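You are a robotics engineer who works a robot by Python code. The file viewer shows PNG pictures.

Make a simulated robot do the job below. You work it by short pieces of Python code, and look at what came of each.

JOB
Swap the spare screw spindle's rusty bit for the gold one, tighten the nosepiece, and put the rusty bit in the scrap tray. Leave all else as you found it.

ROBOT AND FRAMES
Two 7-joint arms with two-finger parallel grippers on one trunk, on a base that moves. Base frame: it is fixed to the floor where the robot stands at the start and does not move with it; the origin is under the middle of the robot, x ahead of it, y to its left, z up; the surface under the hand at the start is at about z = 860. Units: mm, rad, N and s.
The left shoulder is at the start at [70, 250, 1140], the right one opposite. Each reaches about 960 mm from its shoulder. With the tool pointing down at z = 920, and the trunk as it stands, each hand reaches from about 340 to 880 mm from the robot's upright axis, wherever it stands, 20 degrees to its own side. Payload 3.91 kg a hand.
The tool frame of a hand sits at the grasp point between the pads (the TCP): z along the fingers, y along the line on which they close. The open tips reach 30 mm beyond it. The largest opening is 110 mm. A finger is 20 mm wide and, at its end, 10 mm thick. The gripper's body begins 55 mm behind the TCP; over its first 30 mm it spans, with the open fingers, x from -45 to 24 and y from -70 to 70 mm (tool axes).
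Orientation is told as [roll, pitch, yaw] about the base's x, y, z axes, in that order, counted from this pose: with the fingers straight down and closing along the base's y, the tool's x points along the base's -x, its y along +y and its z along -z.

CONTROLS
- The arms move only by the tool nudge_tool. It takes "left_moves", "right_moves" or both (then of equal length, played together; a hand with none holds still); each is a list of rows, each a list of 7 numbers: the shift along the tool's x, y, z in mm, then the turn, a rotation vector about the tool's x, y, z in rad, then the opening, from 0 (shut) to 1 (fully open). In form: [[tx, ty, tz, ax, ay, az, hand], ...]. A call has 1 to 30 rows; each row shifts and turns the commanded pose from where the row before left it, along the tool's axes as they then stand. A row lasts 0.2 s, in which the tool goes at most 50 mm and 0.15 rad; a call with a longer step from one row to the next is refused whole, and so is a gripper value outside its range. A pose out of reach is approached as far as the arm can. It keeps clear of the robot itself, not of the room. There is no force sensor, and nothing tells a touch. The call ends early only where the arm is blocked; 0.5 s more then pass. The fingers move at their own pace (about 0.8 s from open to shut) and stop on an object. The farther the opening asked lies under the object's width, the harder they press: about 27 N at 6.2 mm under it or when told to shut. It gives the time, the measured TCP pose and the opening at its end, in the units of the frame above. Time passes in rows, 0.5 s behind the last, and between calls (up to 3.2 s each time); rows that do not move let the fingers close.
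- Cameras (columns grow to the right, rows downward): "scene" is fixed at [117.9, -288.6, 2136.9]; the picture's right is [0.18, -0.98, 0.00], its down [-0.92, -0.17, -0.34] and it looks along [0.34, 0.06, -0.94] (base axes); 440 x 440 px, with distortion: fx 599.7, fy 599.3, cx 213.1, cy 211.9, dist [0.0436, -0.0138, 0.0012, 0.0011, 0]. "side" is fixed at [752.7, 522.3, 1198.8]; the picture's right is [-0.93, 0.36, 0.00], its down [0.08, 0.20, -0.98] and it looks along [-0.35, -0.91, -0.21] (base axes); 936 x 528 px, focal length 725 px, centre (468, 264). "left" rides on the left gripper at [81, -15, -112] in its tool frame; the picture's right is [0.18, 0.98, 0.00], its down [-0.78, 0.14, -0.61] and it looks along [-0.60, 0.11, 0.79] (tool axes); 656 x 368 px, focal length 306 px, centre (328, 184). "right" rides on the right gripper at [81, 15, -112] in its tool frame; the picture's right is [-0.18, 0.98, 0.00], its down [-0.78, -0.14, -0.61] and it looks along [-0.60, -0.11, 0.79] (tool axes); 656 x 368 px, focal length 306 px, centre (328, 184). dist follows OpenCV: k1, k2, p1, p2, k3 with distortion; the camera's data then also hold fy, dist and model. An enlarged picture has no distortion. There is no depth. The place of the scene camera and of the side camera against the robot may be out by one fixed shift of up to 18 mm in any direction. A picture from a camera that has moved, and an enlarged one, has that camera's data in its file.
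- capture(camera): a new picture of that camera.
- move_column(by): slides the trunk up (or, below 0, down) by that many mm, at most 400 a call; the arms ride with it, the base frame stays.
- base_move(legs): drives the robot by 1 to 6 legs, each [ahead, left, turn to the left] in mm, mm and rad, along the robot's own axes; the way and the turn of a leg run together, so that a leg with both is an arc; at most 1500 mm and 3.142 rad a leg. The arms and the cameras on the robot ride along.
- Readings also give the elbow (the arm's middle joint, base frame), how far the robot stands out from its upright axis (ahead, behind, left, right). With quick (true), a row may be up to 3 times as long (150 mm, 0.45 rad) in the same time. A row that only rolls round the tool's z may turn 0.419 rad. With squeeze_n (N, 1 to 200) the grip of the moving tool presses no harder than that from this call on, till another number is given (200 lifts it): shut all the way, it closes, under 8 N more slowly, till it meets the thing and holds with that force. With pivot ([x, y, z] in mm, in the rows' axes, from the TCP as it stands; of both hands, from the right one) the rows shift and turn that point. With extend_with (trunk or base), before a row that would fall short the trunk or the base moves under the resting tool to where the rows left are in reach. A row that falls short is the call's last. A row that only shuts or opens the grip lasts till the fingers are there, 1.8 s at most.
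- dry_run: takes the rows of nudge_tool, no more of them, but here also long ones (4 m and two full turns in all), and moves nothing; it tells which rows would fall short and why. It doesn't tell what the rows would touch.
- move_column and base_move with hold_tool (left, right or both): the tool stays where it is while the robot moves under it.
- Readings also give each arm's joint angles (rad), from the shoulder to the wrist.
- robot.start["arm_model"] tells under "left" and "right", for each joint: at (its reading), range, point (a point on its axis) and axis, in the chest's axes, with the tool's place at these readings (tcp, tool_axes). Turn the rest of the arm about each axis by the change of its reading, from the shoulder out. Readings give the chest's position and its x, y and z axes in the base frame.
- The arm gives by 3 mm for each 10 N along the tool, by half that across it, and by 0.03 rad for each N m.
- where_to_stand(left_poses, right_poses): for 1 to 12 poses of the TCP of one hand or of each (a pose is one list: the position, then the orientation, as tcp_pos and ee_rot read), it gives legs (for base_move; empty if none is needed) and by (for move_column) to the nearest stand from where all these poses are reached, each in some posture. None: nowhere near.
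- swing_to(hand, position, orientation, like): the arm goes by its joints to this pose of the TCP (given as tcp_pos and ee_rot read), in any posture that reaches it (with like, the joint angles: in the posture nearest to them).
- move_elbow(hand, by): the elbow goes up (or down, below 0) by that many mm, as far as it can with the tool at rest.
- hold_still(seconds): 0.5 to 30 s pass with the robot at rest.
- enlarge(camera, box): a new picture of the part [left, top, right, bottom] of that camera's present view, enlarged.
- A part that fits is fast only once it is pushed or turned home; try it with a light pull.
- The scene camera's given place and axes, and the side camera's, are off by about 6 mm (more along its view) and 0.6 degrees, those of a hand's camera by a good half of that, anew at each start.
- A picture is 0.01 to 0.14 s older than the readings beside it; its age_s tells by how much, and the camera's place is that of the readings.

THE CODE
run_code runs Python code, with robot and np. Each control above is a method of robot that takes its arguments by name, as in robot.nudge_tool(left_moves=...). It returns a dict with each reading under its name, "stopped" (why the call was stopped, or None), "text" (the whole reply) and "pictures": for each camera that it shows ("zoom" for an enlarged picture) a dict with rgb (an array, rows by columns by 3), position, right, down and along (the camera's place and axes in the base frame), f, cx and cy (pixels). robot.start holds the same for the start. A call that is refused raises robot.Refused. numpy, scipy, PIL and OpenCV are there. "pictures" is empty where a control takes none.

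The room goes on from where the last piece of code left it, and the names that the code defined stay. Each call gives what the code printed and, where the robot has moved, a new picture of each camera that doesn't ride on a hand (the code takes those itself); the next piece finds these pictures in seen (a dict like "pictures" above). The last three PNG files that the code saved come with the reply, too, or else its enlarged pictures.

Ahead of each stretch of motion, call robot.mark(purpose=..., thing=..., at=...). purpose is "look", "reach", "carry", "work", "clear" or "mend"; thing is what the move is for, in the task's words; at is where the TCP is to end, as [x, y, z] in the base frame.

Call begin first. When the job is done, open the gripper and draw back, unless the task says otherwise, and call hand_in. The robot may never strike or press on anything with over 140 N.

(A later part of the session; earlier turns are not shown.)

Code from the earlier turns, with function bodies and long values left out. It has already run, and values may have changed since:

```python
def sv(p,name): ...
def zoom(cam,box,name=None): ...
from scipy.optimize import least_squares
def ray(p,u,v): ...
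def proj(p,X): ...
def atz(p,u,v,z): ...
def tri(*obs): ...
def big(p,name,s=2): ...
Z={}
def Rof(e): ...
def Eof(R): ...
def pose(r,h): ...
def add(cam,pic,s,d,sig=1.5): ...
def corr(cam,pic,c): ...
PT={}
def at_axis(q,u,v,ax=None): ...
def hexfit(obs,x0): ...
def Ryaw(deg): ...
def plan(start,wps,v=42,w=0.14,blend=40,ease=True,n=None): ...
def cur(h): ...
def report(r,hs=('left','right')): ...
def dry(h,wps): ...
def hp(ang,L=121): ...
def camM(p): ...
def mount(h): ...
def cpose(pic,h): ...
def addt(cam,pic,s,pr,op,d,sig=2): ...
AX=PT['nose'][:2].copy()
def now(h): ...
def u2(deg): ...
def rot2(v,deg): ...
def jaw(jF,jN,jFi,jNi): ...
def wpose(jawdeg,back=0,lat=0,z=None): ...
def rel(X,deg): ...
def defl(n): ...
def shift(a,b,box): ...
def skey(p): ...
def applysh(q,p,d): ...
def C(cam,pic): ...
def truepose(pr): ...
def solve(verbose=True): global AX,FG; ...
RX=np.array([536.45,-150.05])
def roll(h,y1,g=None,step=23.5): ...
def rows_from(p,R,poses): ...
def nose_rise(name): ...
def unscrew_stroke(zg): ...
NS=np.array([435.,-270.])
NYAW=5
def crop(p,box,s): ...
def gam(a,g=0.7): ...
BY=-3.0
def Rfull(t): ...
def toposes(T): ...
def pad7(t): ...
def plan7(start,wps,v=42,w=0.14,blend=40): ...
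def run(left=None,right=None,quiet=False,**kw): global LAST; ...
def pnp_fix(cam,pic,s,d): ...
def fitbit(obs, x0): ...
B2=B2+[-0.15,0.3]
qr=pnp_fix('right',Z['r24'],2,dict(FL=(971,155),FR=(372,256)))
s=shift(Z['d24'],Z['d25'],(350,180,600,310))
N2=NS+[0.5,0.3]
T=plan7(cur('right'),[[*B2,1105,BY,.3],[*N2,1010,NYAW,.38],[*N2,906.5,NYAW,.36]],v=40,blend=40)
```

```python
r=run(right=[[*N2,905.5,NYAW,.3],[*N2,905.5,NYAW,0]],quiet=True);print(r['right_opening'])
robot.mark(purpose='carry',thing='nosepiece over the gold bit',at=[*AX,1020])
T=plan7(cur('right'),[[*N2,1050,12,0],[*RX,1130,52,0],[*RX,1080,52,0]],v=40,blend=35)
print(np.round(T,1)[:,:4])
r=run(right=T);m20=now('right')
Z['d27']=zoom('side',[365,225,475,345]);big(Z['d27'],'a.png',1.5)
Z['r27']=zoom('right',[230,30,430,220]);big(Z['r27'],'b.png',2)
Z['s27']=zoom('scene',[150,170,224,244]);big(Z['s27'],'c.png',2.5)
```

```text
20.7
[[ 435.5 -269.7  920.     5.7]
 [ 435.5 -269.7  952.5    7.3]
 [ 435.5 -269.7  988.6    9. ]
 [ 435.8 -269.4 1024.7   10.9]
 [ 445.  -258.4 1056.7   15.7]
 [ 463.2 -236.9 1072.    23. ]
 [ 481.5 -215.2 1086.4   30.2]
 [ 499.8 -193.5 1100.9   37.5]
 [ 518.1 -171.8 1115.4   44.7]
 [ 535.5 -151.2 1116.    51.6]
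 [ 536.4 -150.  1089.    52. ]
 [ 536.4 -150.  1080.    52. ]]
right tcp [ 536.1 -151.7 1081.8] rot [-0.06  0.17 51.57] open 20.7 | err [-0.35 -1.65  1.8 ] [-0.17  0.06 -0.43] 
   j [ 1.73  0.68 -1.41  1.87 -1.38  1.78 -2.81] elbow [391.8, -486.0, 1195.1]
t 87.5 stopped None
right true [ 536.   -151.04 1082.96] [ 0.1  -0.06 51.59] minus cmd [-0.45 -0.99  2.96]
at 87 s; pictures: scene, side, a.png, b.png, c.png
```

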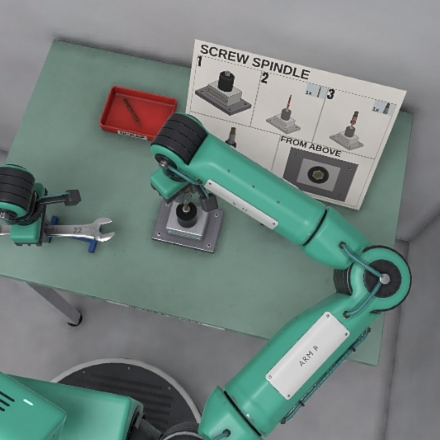

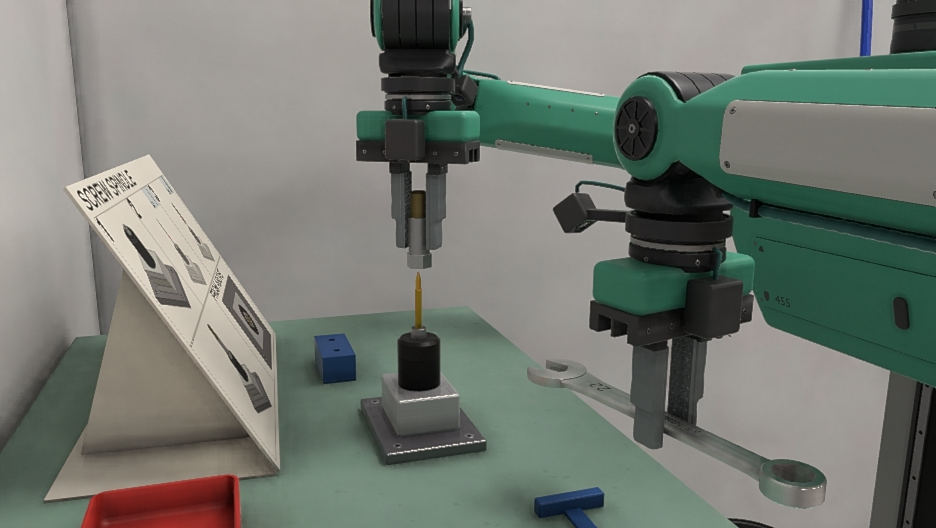

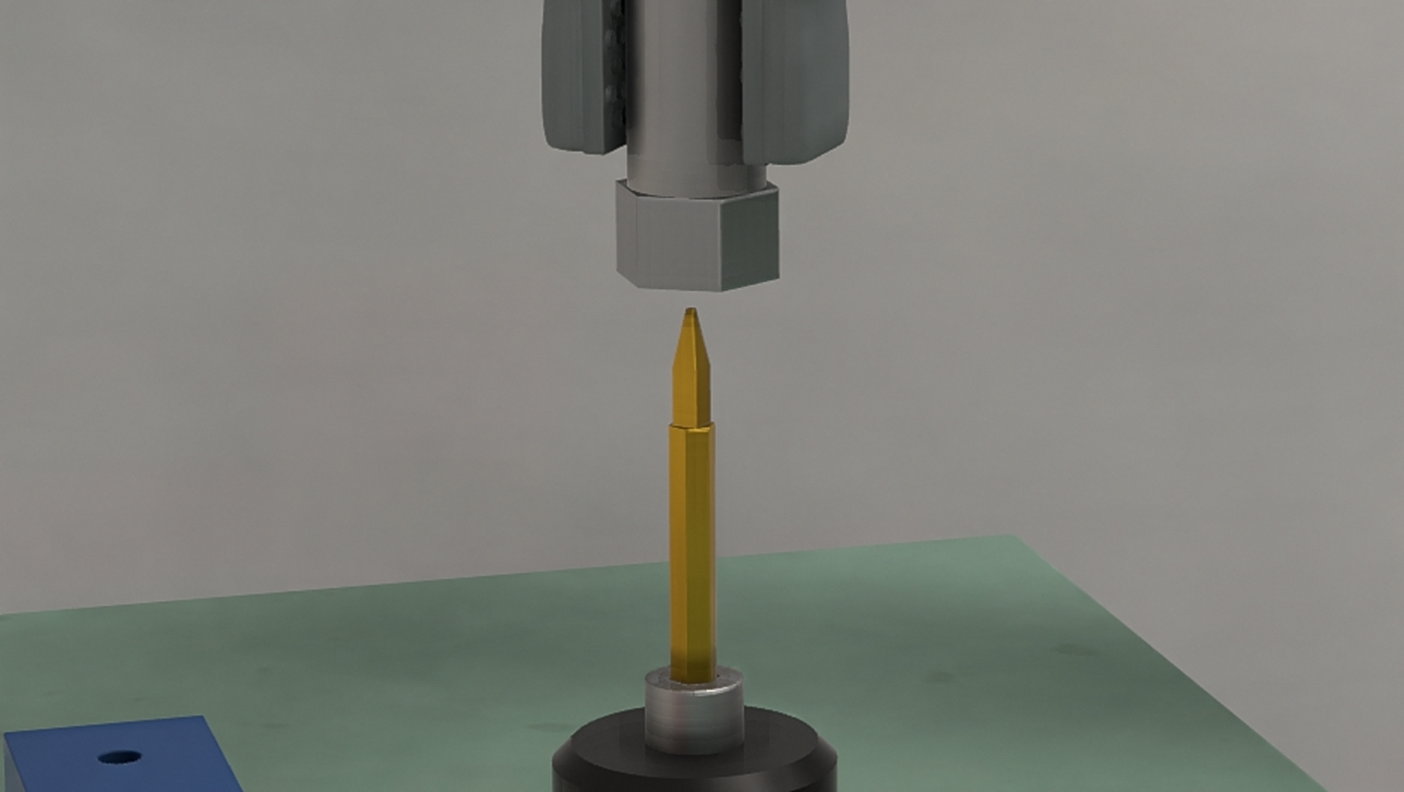

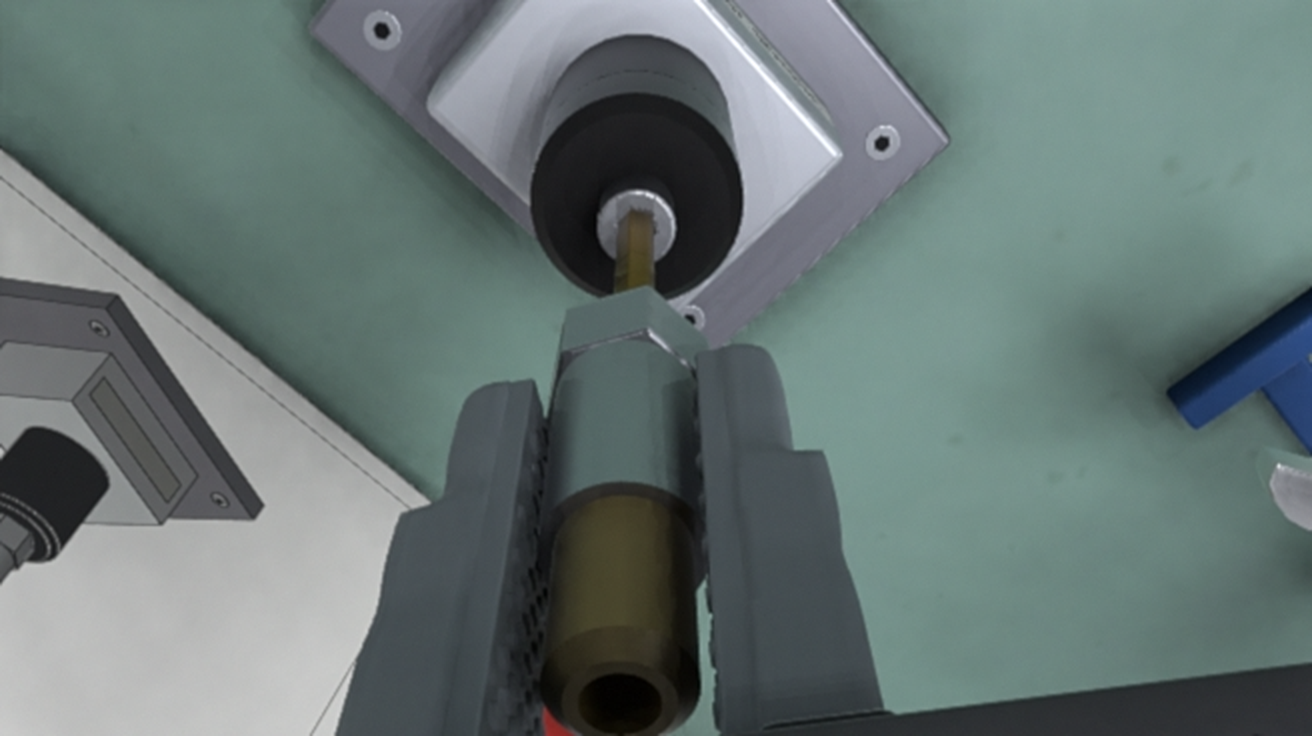

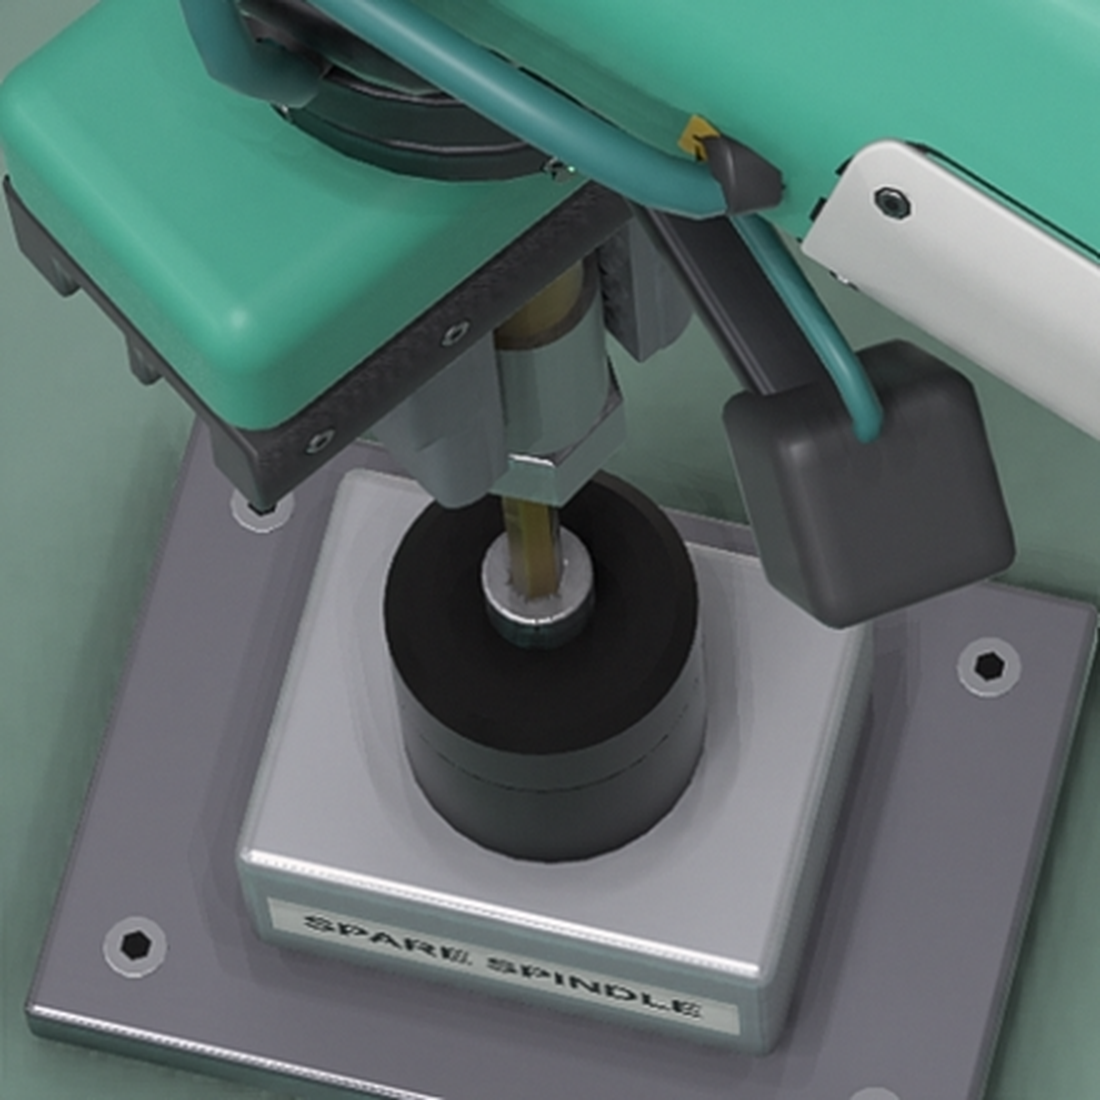

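```python
SX=PT['stub'][:2]
def hexfit2(obs,x0):
    # x: angle, zbottom, cx, cy ; obs (q,s,top,u,v), corner index found by nearest
    def P(x,k,top):
        a=x[0]+k*np.pi/3;return [x[2]+12.65*np.cos(a),x[3]+12.65*np.sin(a),x[1]+(13.95 if top else 0)]
    x=np.array(x0,float)
    for it in range(2):
        ks=[int(np.argmin([np.linalg.norm(proj(q,P(x,k,t))*s-[u,v]) for k in range(6)])) for q,s,t,u,v in obs]
        so=least_squares(lambda x:np.concatenate([proj(q,P(x,k,t))*s-[u,v] for (q,s,t,u,v),k in zip(obs,ks)]),x,x_scale=[.05,1,1,1]);x=so.x
    print('ang',np.degrees(x[0])%60,'zbot',x[1],'off',x[2:]-SX,so.fun);return x
qd=C('side',Z['d27']);qs=C('scene',Z['s27']);qr=pnp_fix('right',Z['r27'],2,dict(NL=(883,143),FR=(382,30.5),stub=(637,227)))
x=hexfit2([(qd,1.5,1,616,180),(qd,1.5,1,722,201),(qd,1.5,1,778,186),(qd,1.5,0,617,271),(qd,1.5,0,638,287),(qd,1.5,0,722,292),(qd,1.5,0,779,277),
 (qs,2.5,1,555,463),(qs,2.5,0,560,506),(qs,2.5,1,624,401),(qr,2,0,648,286),(qr,2,0,567,311),(qr,2,1,647,329)],[np.radians(30),1033,*SX])
```

```text
pnp [-0.32 -1.41 -0.57] [-0.08  0.   -0.01] [-0.84 -0.38 -0.06 -0.33  0.28 -0.03]
ang 28.52139802401376 zbot 1032.828084549907 off [-1.62 -2.41] [-0.49  0.33 -1.34 -1.57  0.71  1.14 -0.52 -0.56  0.79  0.44 -0.79 -0.8   0.03  0.76  1.34  2.52  0.7  -1.68 -1.59 -3.34  0.8  -0.11  0.24 -1.47
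  2.   -1.29]
at 87 s; pictures: none, as the robot has not moved
```

```python
R3=RX+[1.3,2.0]
T=[[*R3,1077,52,0]]+[[*R3,z,52,0] for z in(1069,1057,1045,1034,1026,1021.5,1020)]
r=run(right=T);m21=now('right')
Z['d28']=zoom('side',[375,280,465,345]);big(Z['d28'],'a.png',1.5)
Z['r28']=zoom('right',[230,30,430,220]);big(Z['r28'],'b.png',2)
Z['s28']=zoom('scene',[150,170,224,244]);big(Z['s28'],'c.png',2.5)
```

```text
right tcp [ 536.2 -150.2 1020.6] rot [-0.06  0.17 51.57] open 20.7 | err [-1.55 -2.15  0.6 ] [-0.17  0.06 -0.43] 
   j [ 1.64  0.69 -1.46  1.91 -1.47  1.7  -2.81] elbow [392.2, -490.5, 1167.6]
t 89.4 stopped None
right true [ 537.49 -149.86 1023.15] [ 0.07 -0.05 51.53] minus cmd [-0.26 -1.81  3.15]
at 89 s; pictures: scene, side, a.png, b.png, c.png
```

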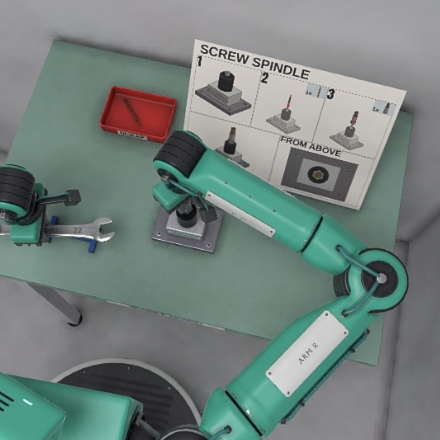

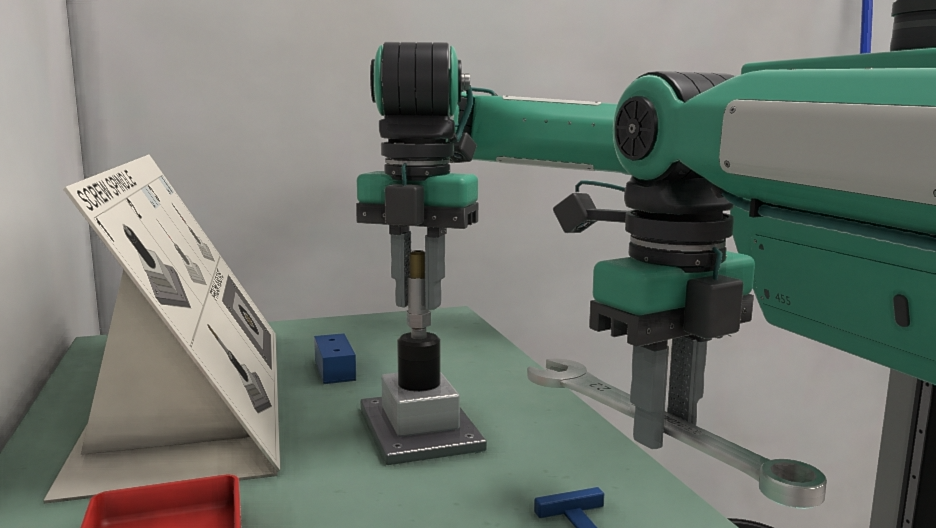

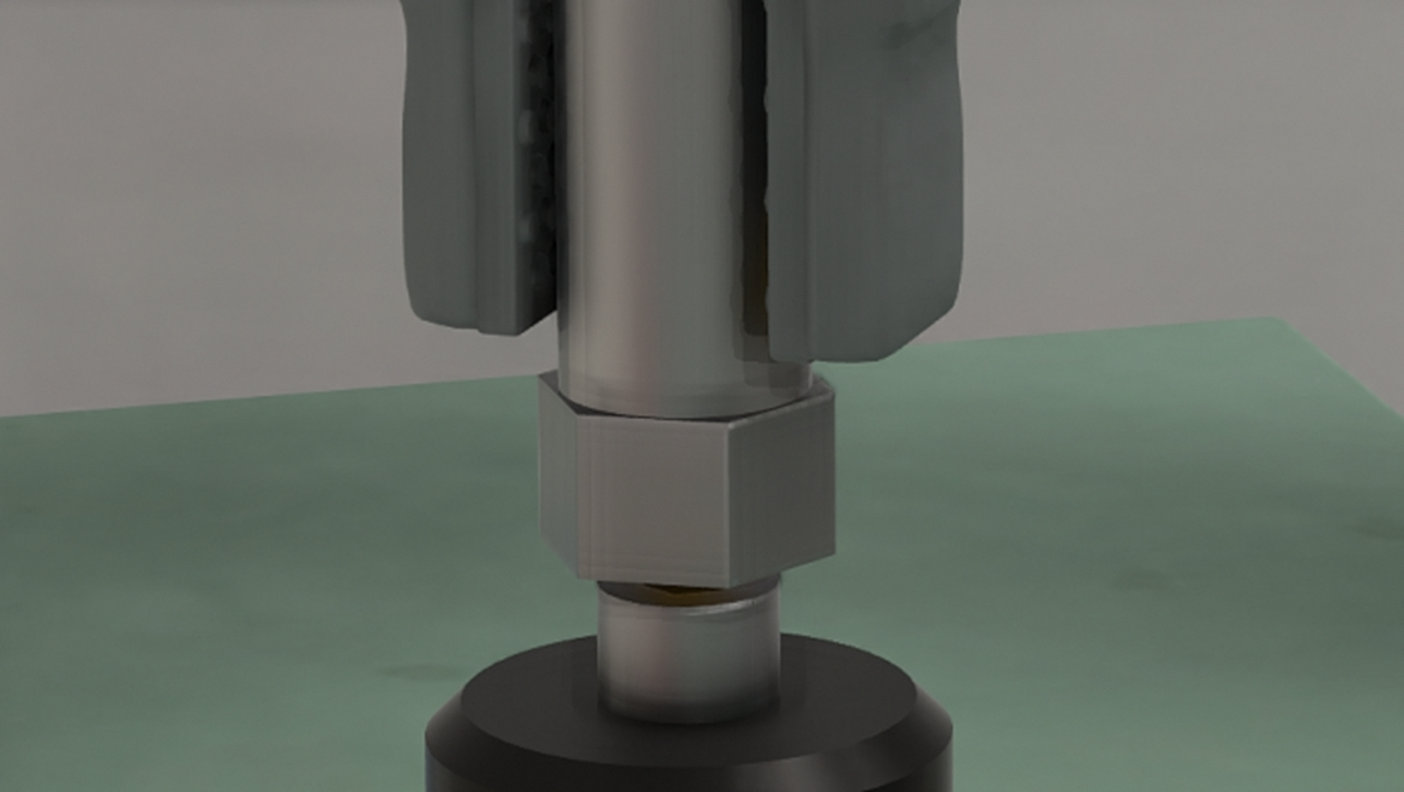

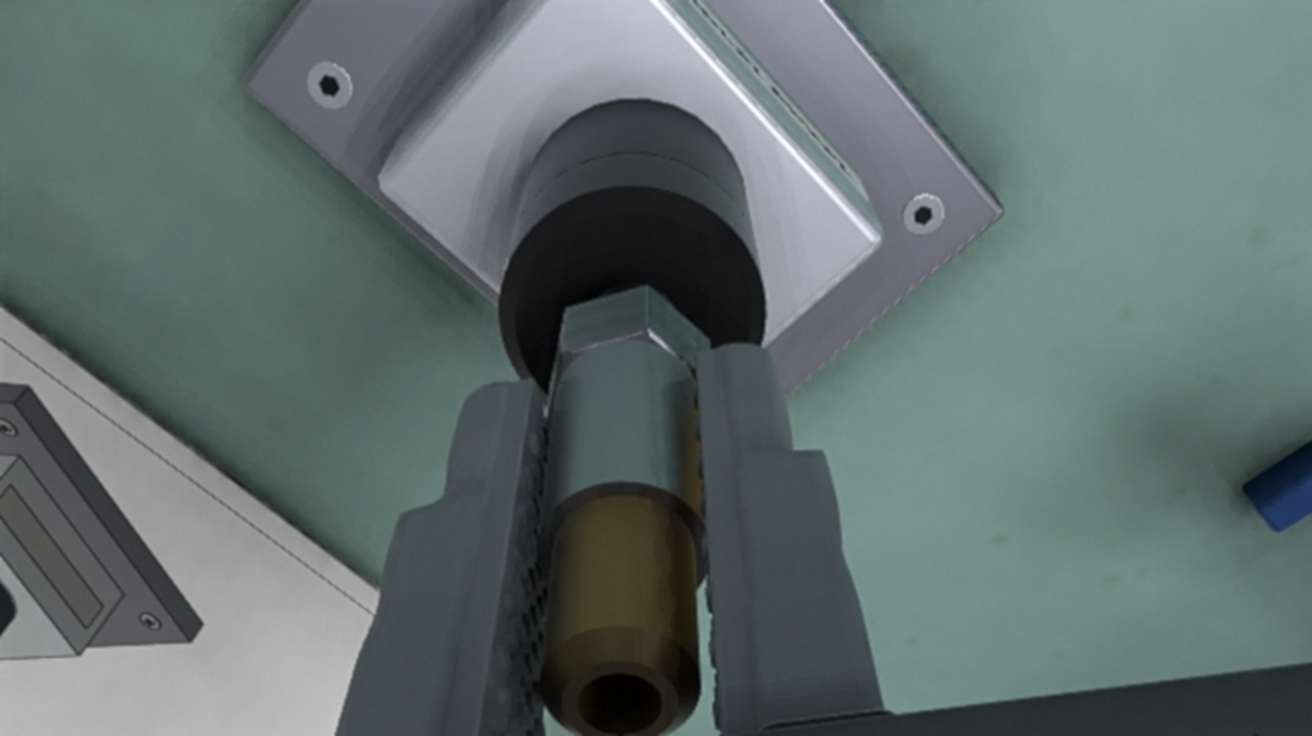

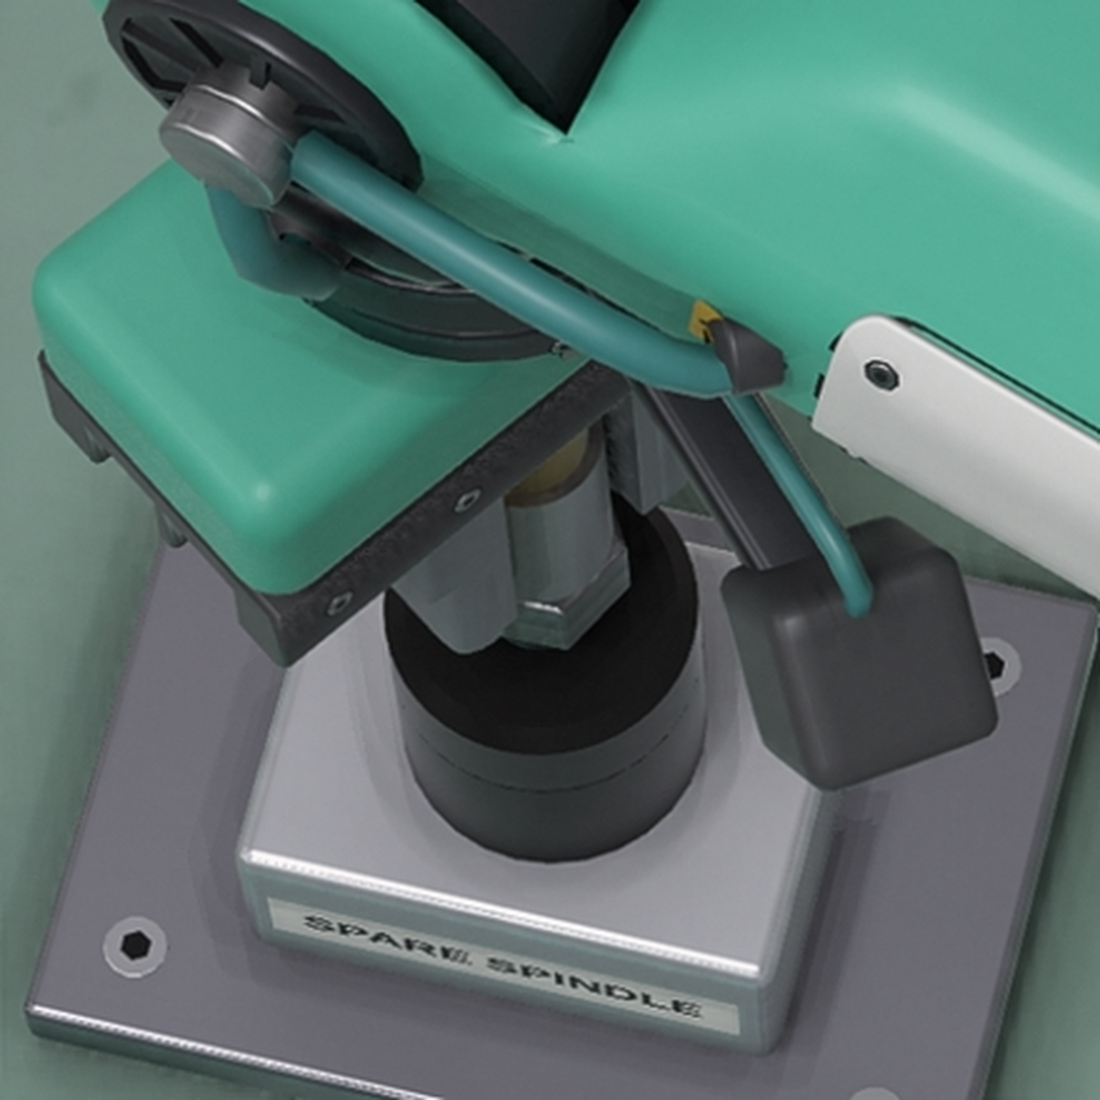

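```python
qd=C('side',Z['d28']);qs=C('scene',Z['s28']);qr=pnp_fix('right',Z['r28'],2,dict(NL=(923.5,214.5),FR=(329.5,85.5)))
x=hexfit2([(qd,1.5,1,538,374),(qd,1.5,1,577,415),(qd,1.5,1,729,424),(qd,1.5,1,834,393),(qd,1.5,0,540,533),(qd,1.5,0,579,577),(qd,1.5,0,729,587),(qd,1.5,0,835,553),
 (qs,2.5,1,562,609),(qs,2.5,0,567,650),(qs,2.5,1,628,548),(qs,2.5,0,631,588),(qr,2,0,648,286),(qr,2,0,567,311),(qr,2,1,647,329)],[np.radians(30),973,*SX])
```

```text
pnp [-0.21 -0.74 -0.41] [-0.03  0.    0.01] [-0.28 -0.39  0.07  0.  ]
ang 28.21050421819679 zbot 972.9978415948076 off [ 0.02 -0.58] [-0.5   0.12  0.35 -0.98 -1.27 -1.23  0.14 -1.85 -0.73  2.35 -0.01  0.68 -0.22 -0.11 -0.25  0.28  1.    3.78  0.08 -1.79 -1.67  0.02 -1.28 -3.96
  0.83 -0.67  0.2  -2.39  2.05 -1.87]
at 89 s; pictures: none, as the robot has not moved
```

```python
R3=R3+[0,0.4]
r=run(right=[[*R3,z,52,0] for z in(1017,1014,1011.5,1009.8)]);m22=now('right')
def nose_top(name):
    Z[name]=zoom('side',[345,255,495,355])
    s=shift(Z['t0'],Z[name],(436,28,486,70))
    return 1.55-s[1]/5.17,s[0]/5.3,s[2]
print('rise, lateral',nose_top('u0'));big(Z['u0'],'a.png',1.5)
```

```text
right tcp [ 537.3 -150.2 1014. ] rot [-0.06  0.11 51.57] open 20.7 | err [-0.45 -2.55  4.2 ] [-0.13  0.03 -0.43] 
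   j [ 1.63  0.69 -1.47  1.91 -1.49  1.69 -2.81] elbow [390.0, -488.8, 1160.6]
t 90.5 stopped None
right true [ 538.15 -149.95 1015.71] [-0.11 -0.12 51.53] minus cmd [ 0.4  -2.3   5.91]
rise, lateral (np.float32(4.504589), np.float32(0.041244794), 0.9837188124656677)
at 91 s; pictures: scene, side, a.png
```

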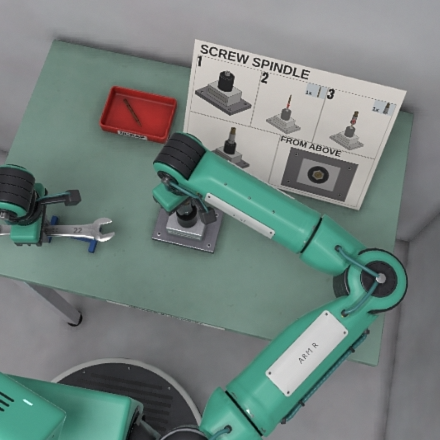

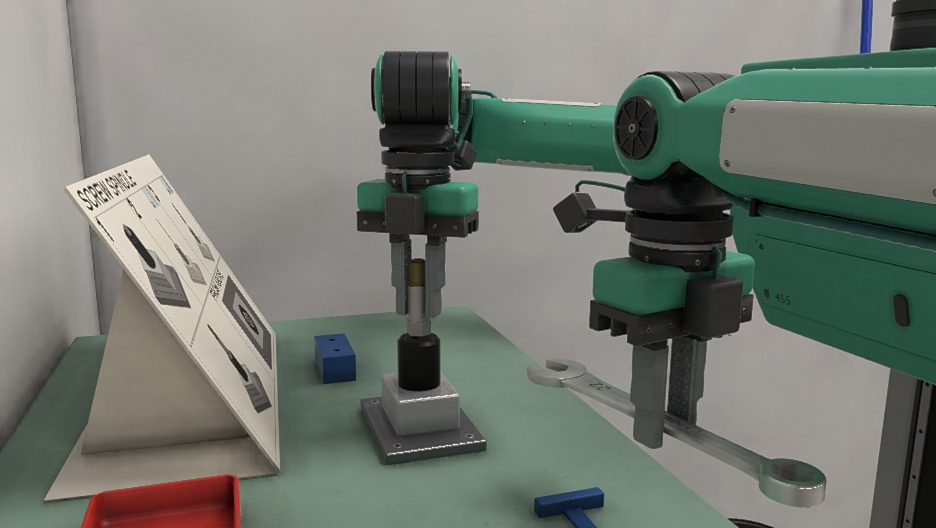

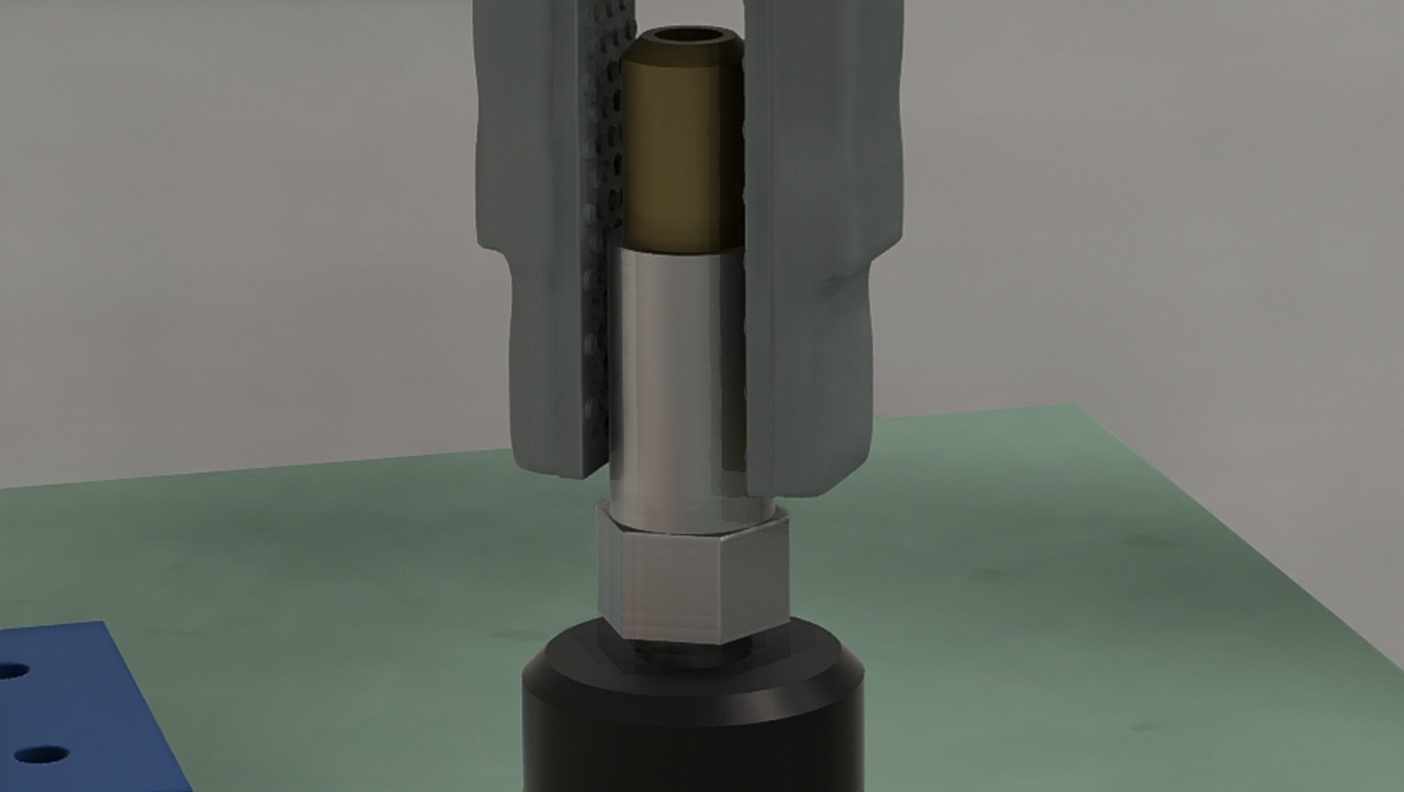

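```python
robot.mark(purpose='work',thing='screw the nosepiece on',at=[*AX,1010])
T=[[*R3,1009.3,49,0]];T+=roll(T[0],-275)
r=run(right=T);m23=now('right')
print('rise, lateral',nose_top('u1'));big(Z['u1'],'a.png',1.5)
```

```text
right tcp [ 537.4 -150.4 1012.9] rot [ 0.    0.11 84.4 ] open 20.7 | err [-0.35 -2.75  3.6 ] [-0.11  0.01 -0.6 ] 
   j [ 1.8   0.69 -1.68  1.91 -1.4   1.55  2.88] elbow [386.9, -487.0, 1211.7]
t 94.3 stopped None
right true [ 538.18 -149.37 1012.89] [-0.02 -0.06 84.33] minus cmd [ 0.43 -1.72  3.59]
rise, lateral (np.float32(3.1438289), np.float32(0.17667949), 0.9074623584747314)
at 94 s; pictures: scene, side, a.png
```

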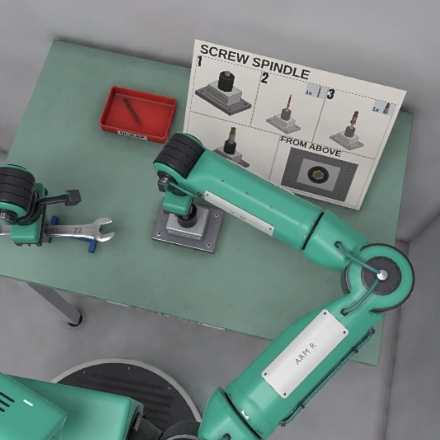

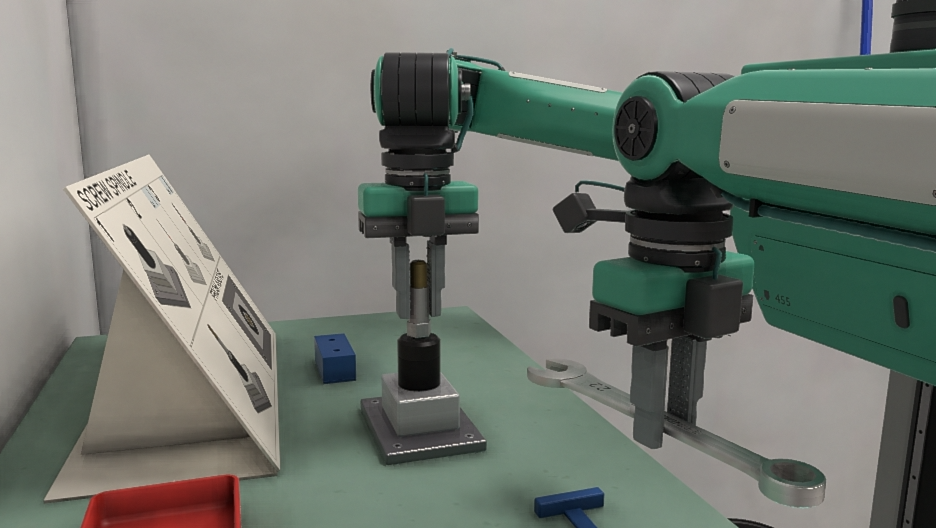

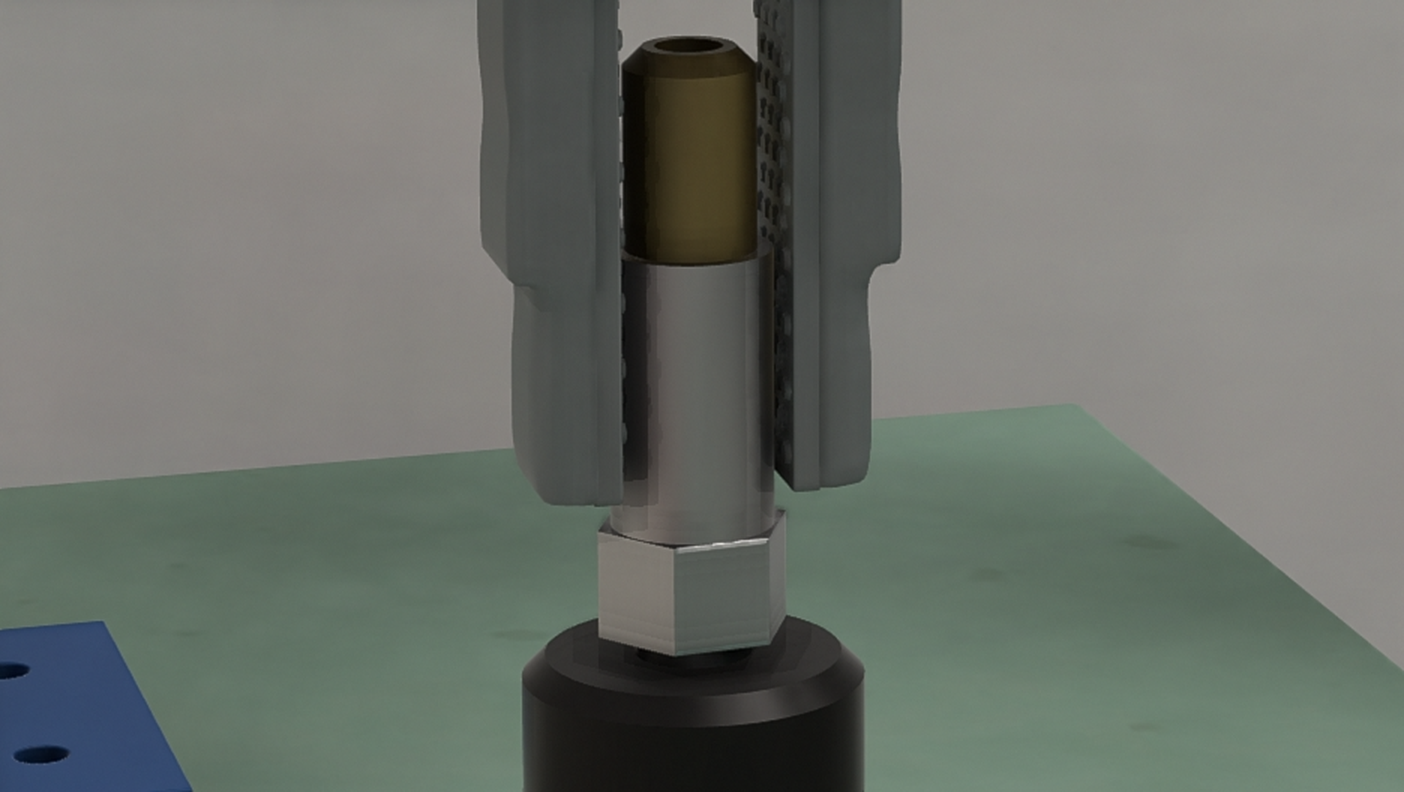

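```python
R4=np.array([537.3,-148.4])
def screw_stroke(zg,y0=52,y1=-275):
    c=cur('right')
    T=[[c[0],c[1],c[2],c[3],.33],[*R4,zg,c[3]+4,.33]];T+=roll(T[-1],y0);T.append([*R4,zg,y0,0])
    r=run(right=T,quiet=True)
    if r['stopped']: return r
    T=[[*R4,zg-1.4*(y0-y1)/327,y0-3,0]];T+=roll(T[0],y1)
    return run(right=T)
r=screw_stroke(1009.5)
h2=nose_top('u2');print('rise, lateral',h2);big(Z['u2'],'a.png',1.5)
if not r['stopped'] and 1.5<h2[0]<2.1:
    r=screw_stroke(1008.2)
    print('rise, lateral',nose_top('u3'));big(Z['u3'],'b.png',1.5)
```

```text
right tcp [ 537.2 -149.2 1011.3] rot [ 0.11  0.   84.45] open 20.1 | err [-0.1 -0.8  3.2] [ 0.01  0.11 -0.55] 
   j [ 1.81  0.69 -1.69  1.91 -1.39  1.54  2.88] elbow [381.1, -488.7, 1212.2]
t 102.6 stopped None
rise, lateral (np.float32(1.7888616), np.float32(0.24639776), 0.9089290499687195)
right tcp [ 536.8 -149.8 1008.2] rot [ 0.11 -0.06 84.4 ] open 20.1 | err [-0.5 -1.4  1.4] [ 0.07  0.11 -0.6 ] 
   j [ 1.8   0.69 -1.68  1.91 -1.4   1.54  2.88] elbow [383.5, -489.5, 1209.0]
t 110.9 stopped None
rise, lateral (np.float32(0.42272592), np.float32(0.22360747), 0.908971905708313)
at 111 s; pictures: scene, side, a.png, b.png
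```

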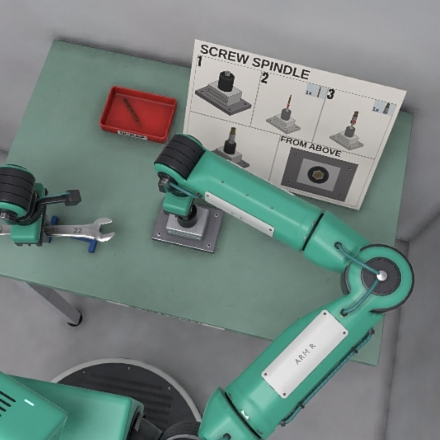

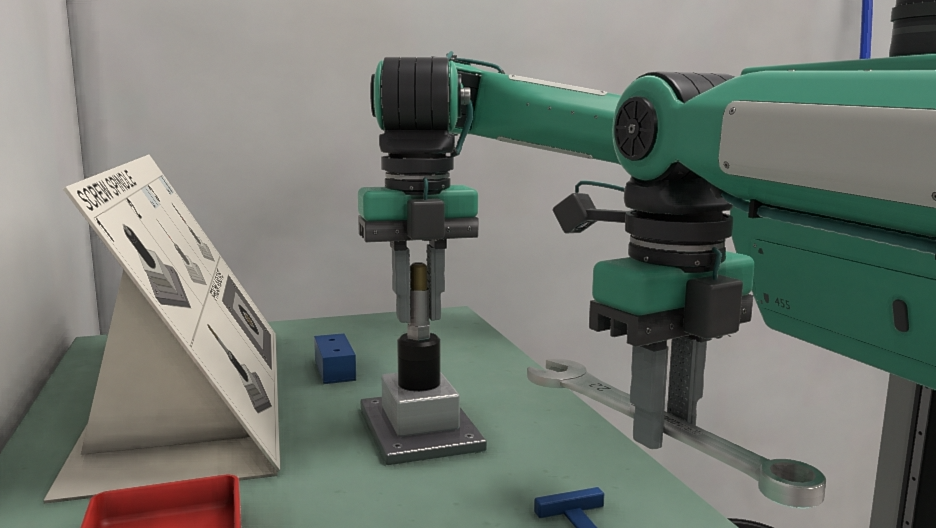

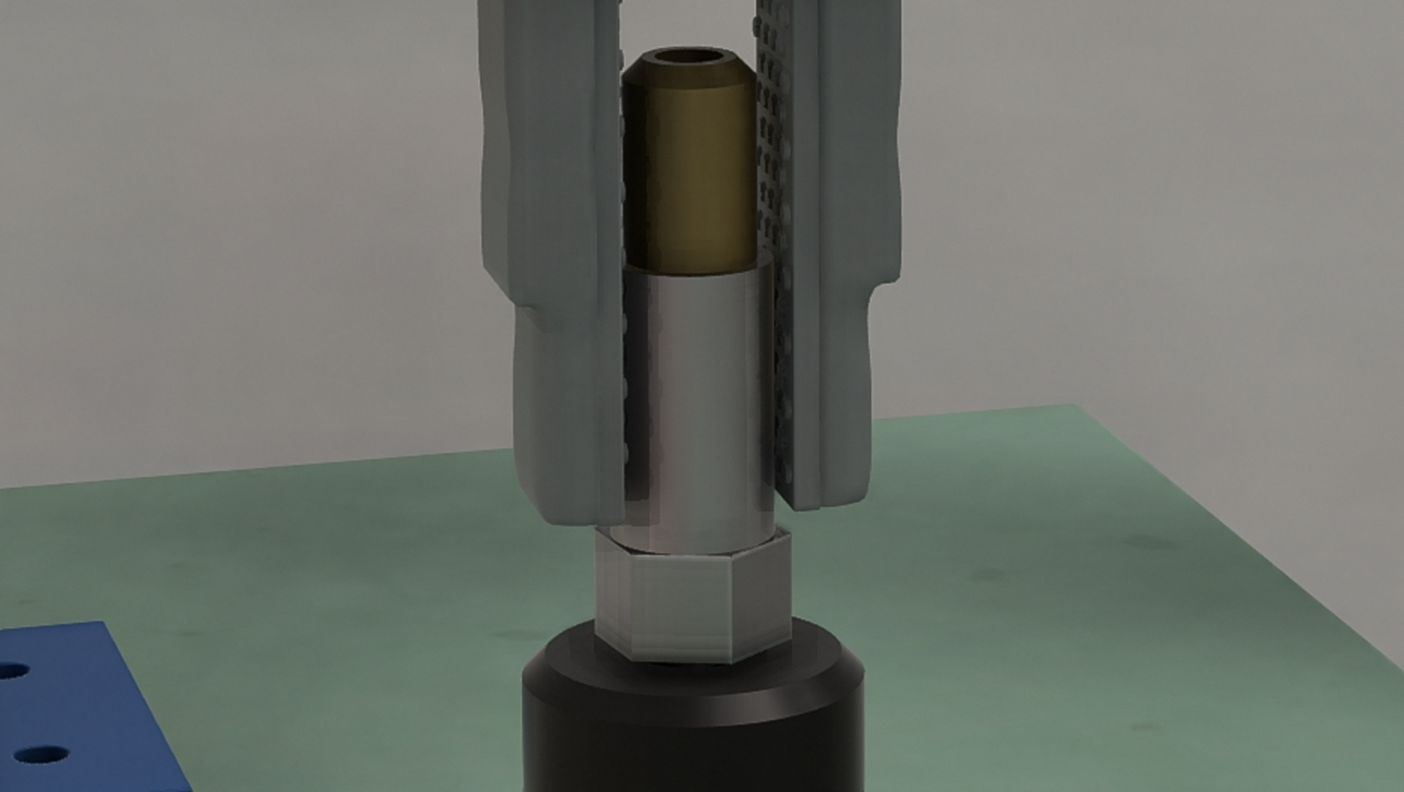

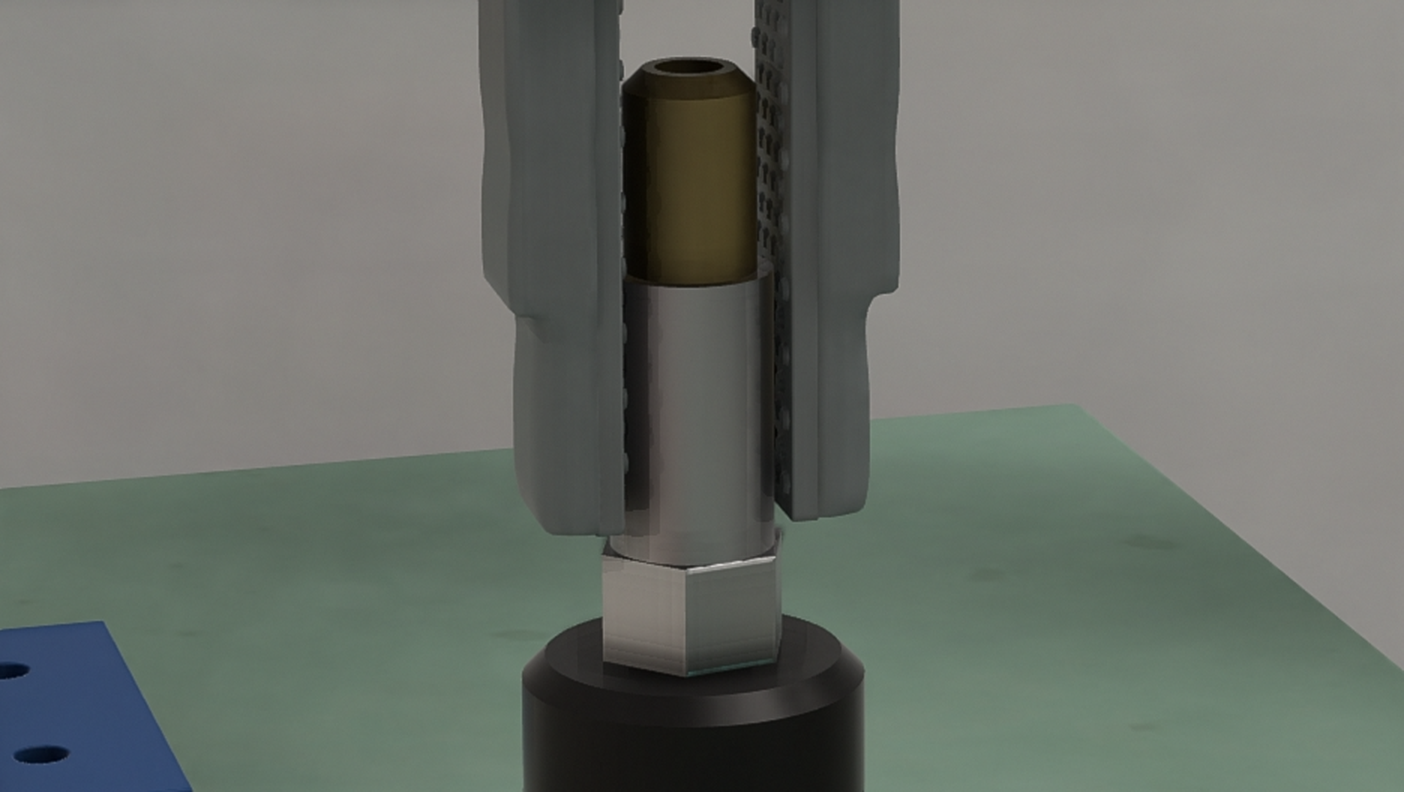

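```python
r=screw_stroke(1007.5,y0=-172,y1=-275);m24=now('right')
print('rise, lateral',nose_top('u4'));big(Z['u4'],'a.png',1.5)
```

```text
right tcp [ 537.2 -150.4 1009.7] rot [-0.06 -0.23 84.68] open 20.7 | err [-0.1  -2.    2.64] [ 0.22 -0.08 -0.32] 
   j [ 1.79  0.69 -1.67  1.91 -1.4   1.55  2.87] elbow [385.2, -493.1, 1200.4]
t 115.4 stopped None
right true [ 537.3  -150.14 1008.98] [ 0.03 -0.27 84.85] minus cmd [ 0.   -1.74  1.92]
rise, lateral (np.float32(0.108096), np.float32(0.18484439), 0.9009835124015808)
at 115 s; pictures: scene, side, a.png
```

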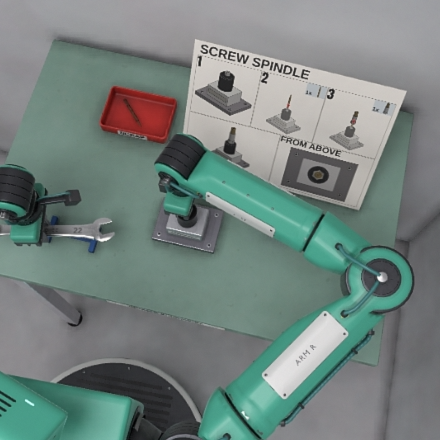

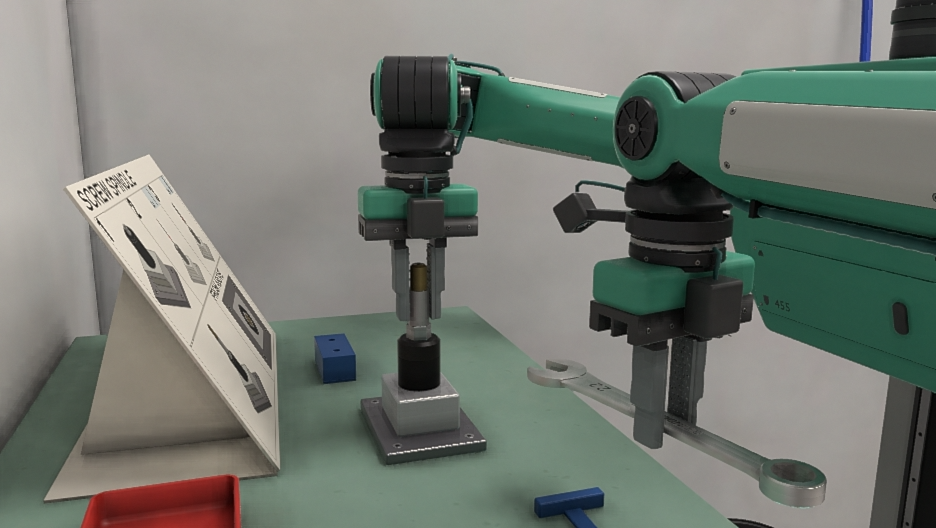

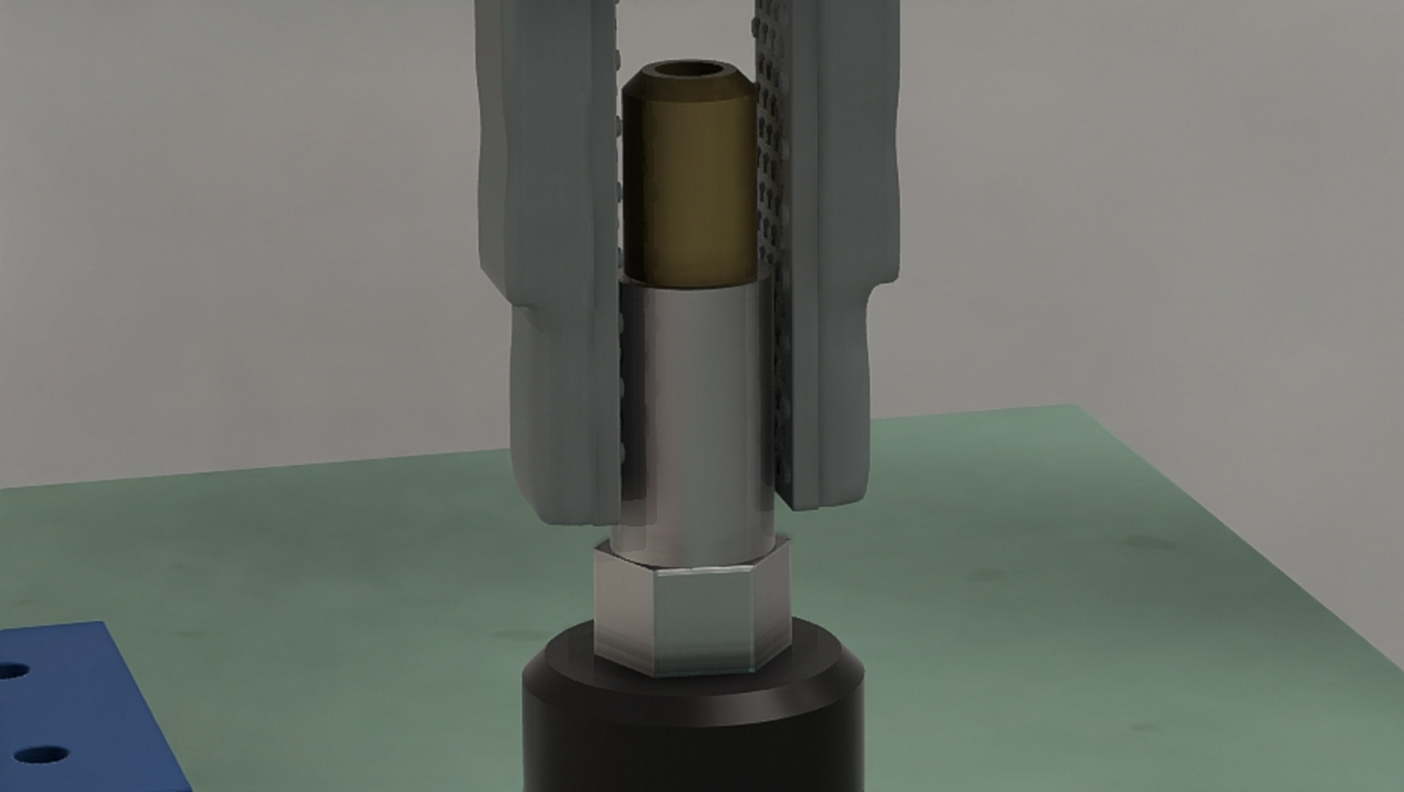

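```python
robot.mark(purpose='clear',thing='nosepiece',at=[440,-400,1110])
c=cur('right')
r=run(right=[[*c[:4],.4]],quiet=True)
T=plan7(cur('right'),[[*R4,1115,-270,.6],[440,-400,1110,-235,1]],v=42,blend=35)
r=run(right=T)
Z['d29']=zoom('side',[375,280,465,345]);big(Z['d29'],'a.png',1.5)
Z['s29']=zoom('scene',[150,170,224,244]);big(Z['s29'],'b.png',2.5)
Z['s29w']=zoom('scene',[60,192,134,266]);big(Z['s29w'],'c.png',2.5)
Z['d29w']=zoom('side',[510,330,666,418]);n9=now('left')
```

```text
right tcp [ 436.1 -398.6 1109.5] rot [ -0.11   0.11 124.16] open 108.7 | err [-3.9  1.4 -0.5] [-0.03 -0.16 -0.84] 
   j [ 1.93  1.34 -1.5   2.08 -1.28  1.89  1.77] elbow [174.3, -634.5, 1177.9]
t 118.7 stopped None
left true [439.43 126.1  984.11] [ 0.21 -0.03 99.71] minus cmd [-0.57  1.1   0.14]
at 119 s; pictures: scene, side, a.png, b.png, c.png
```

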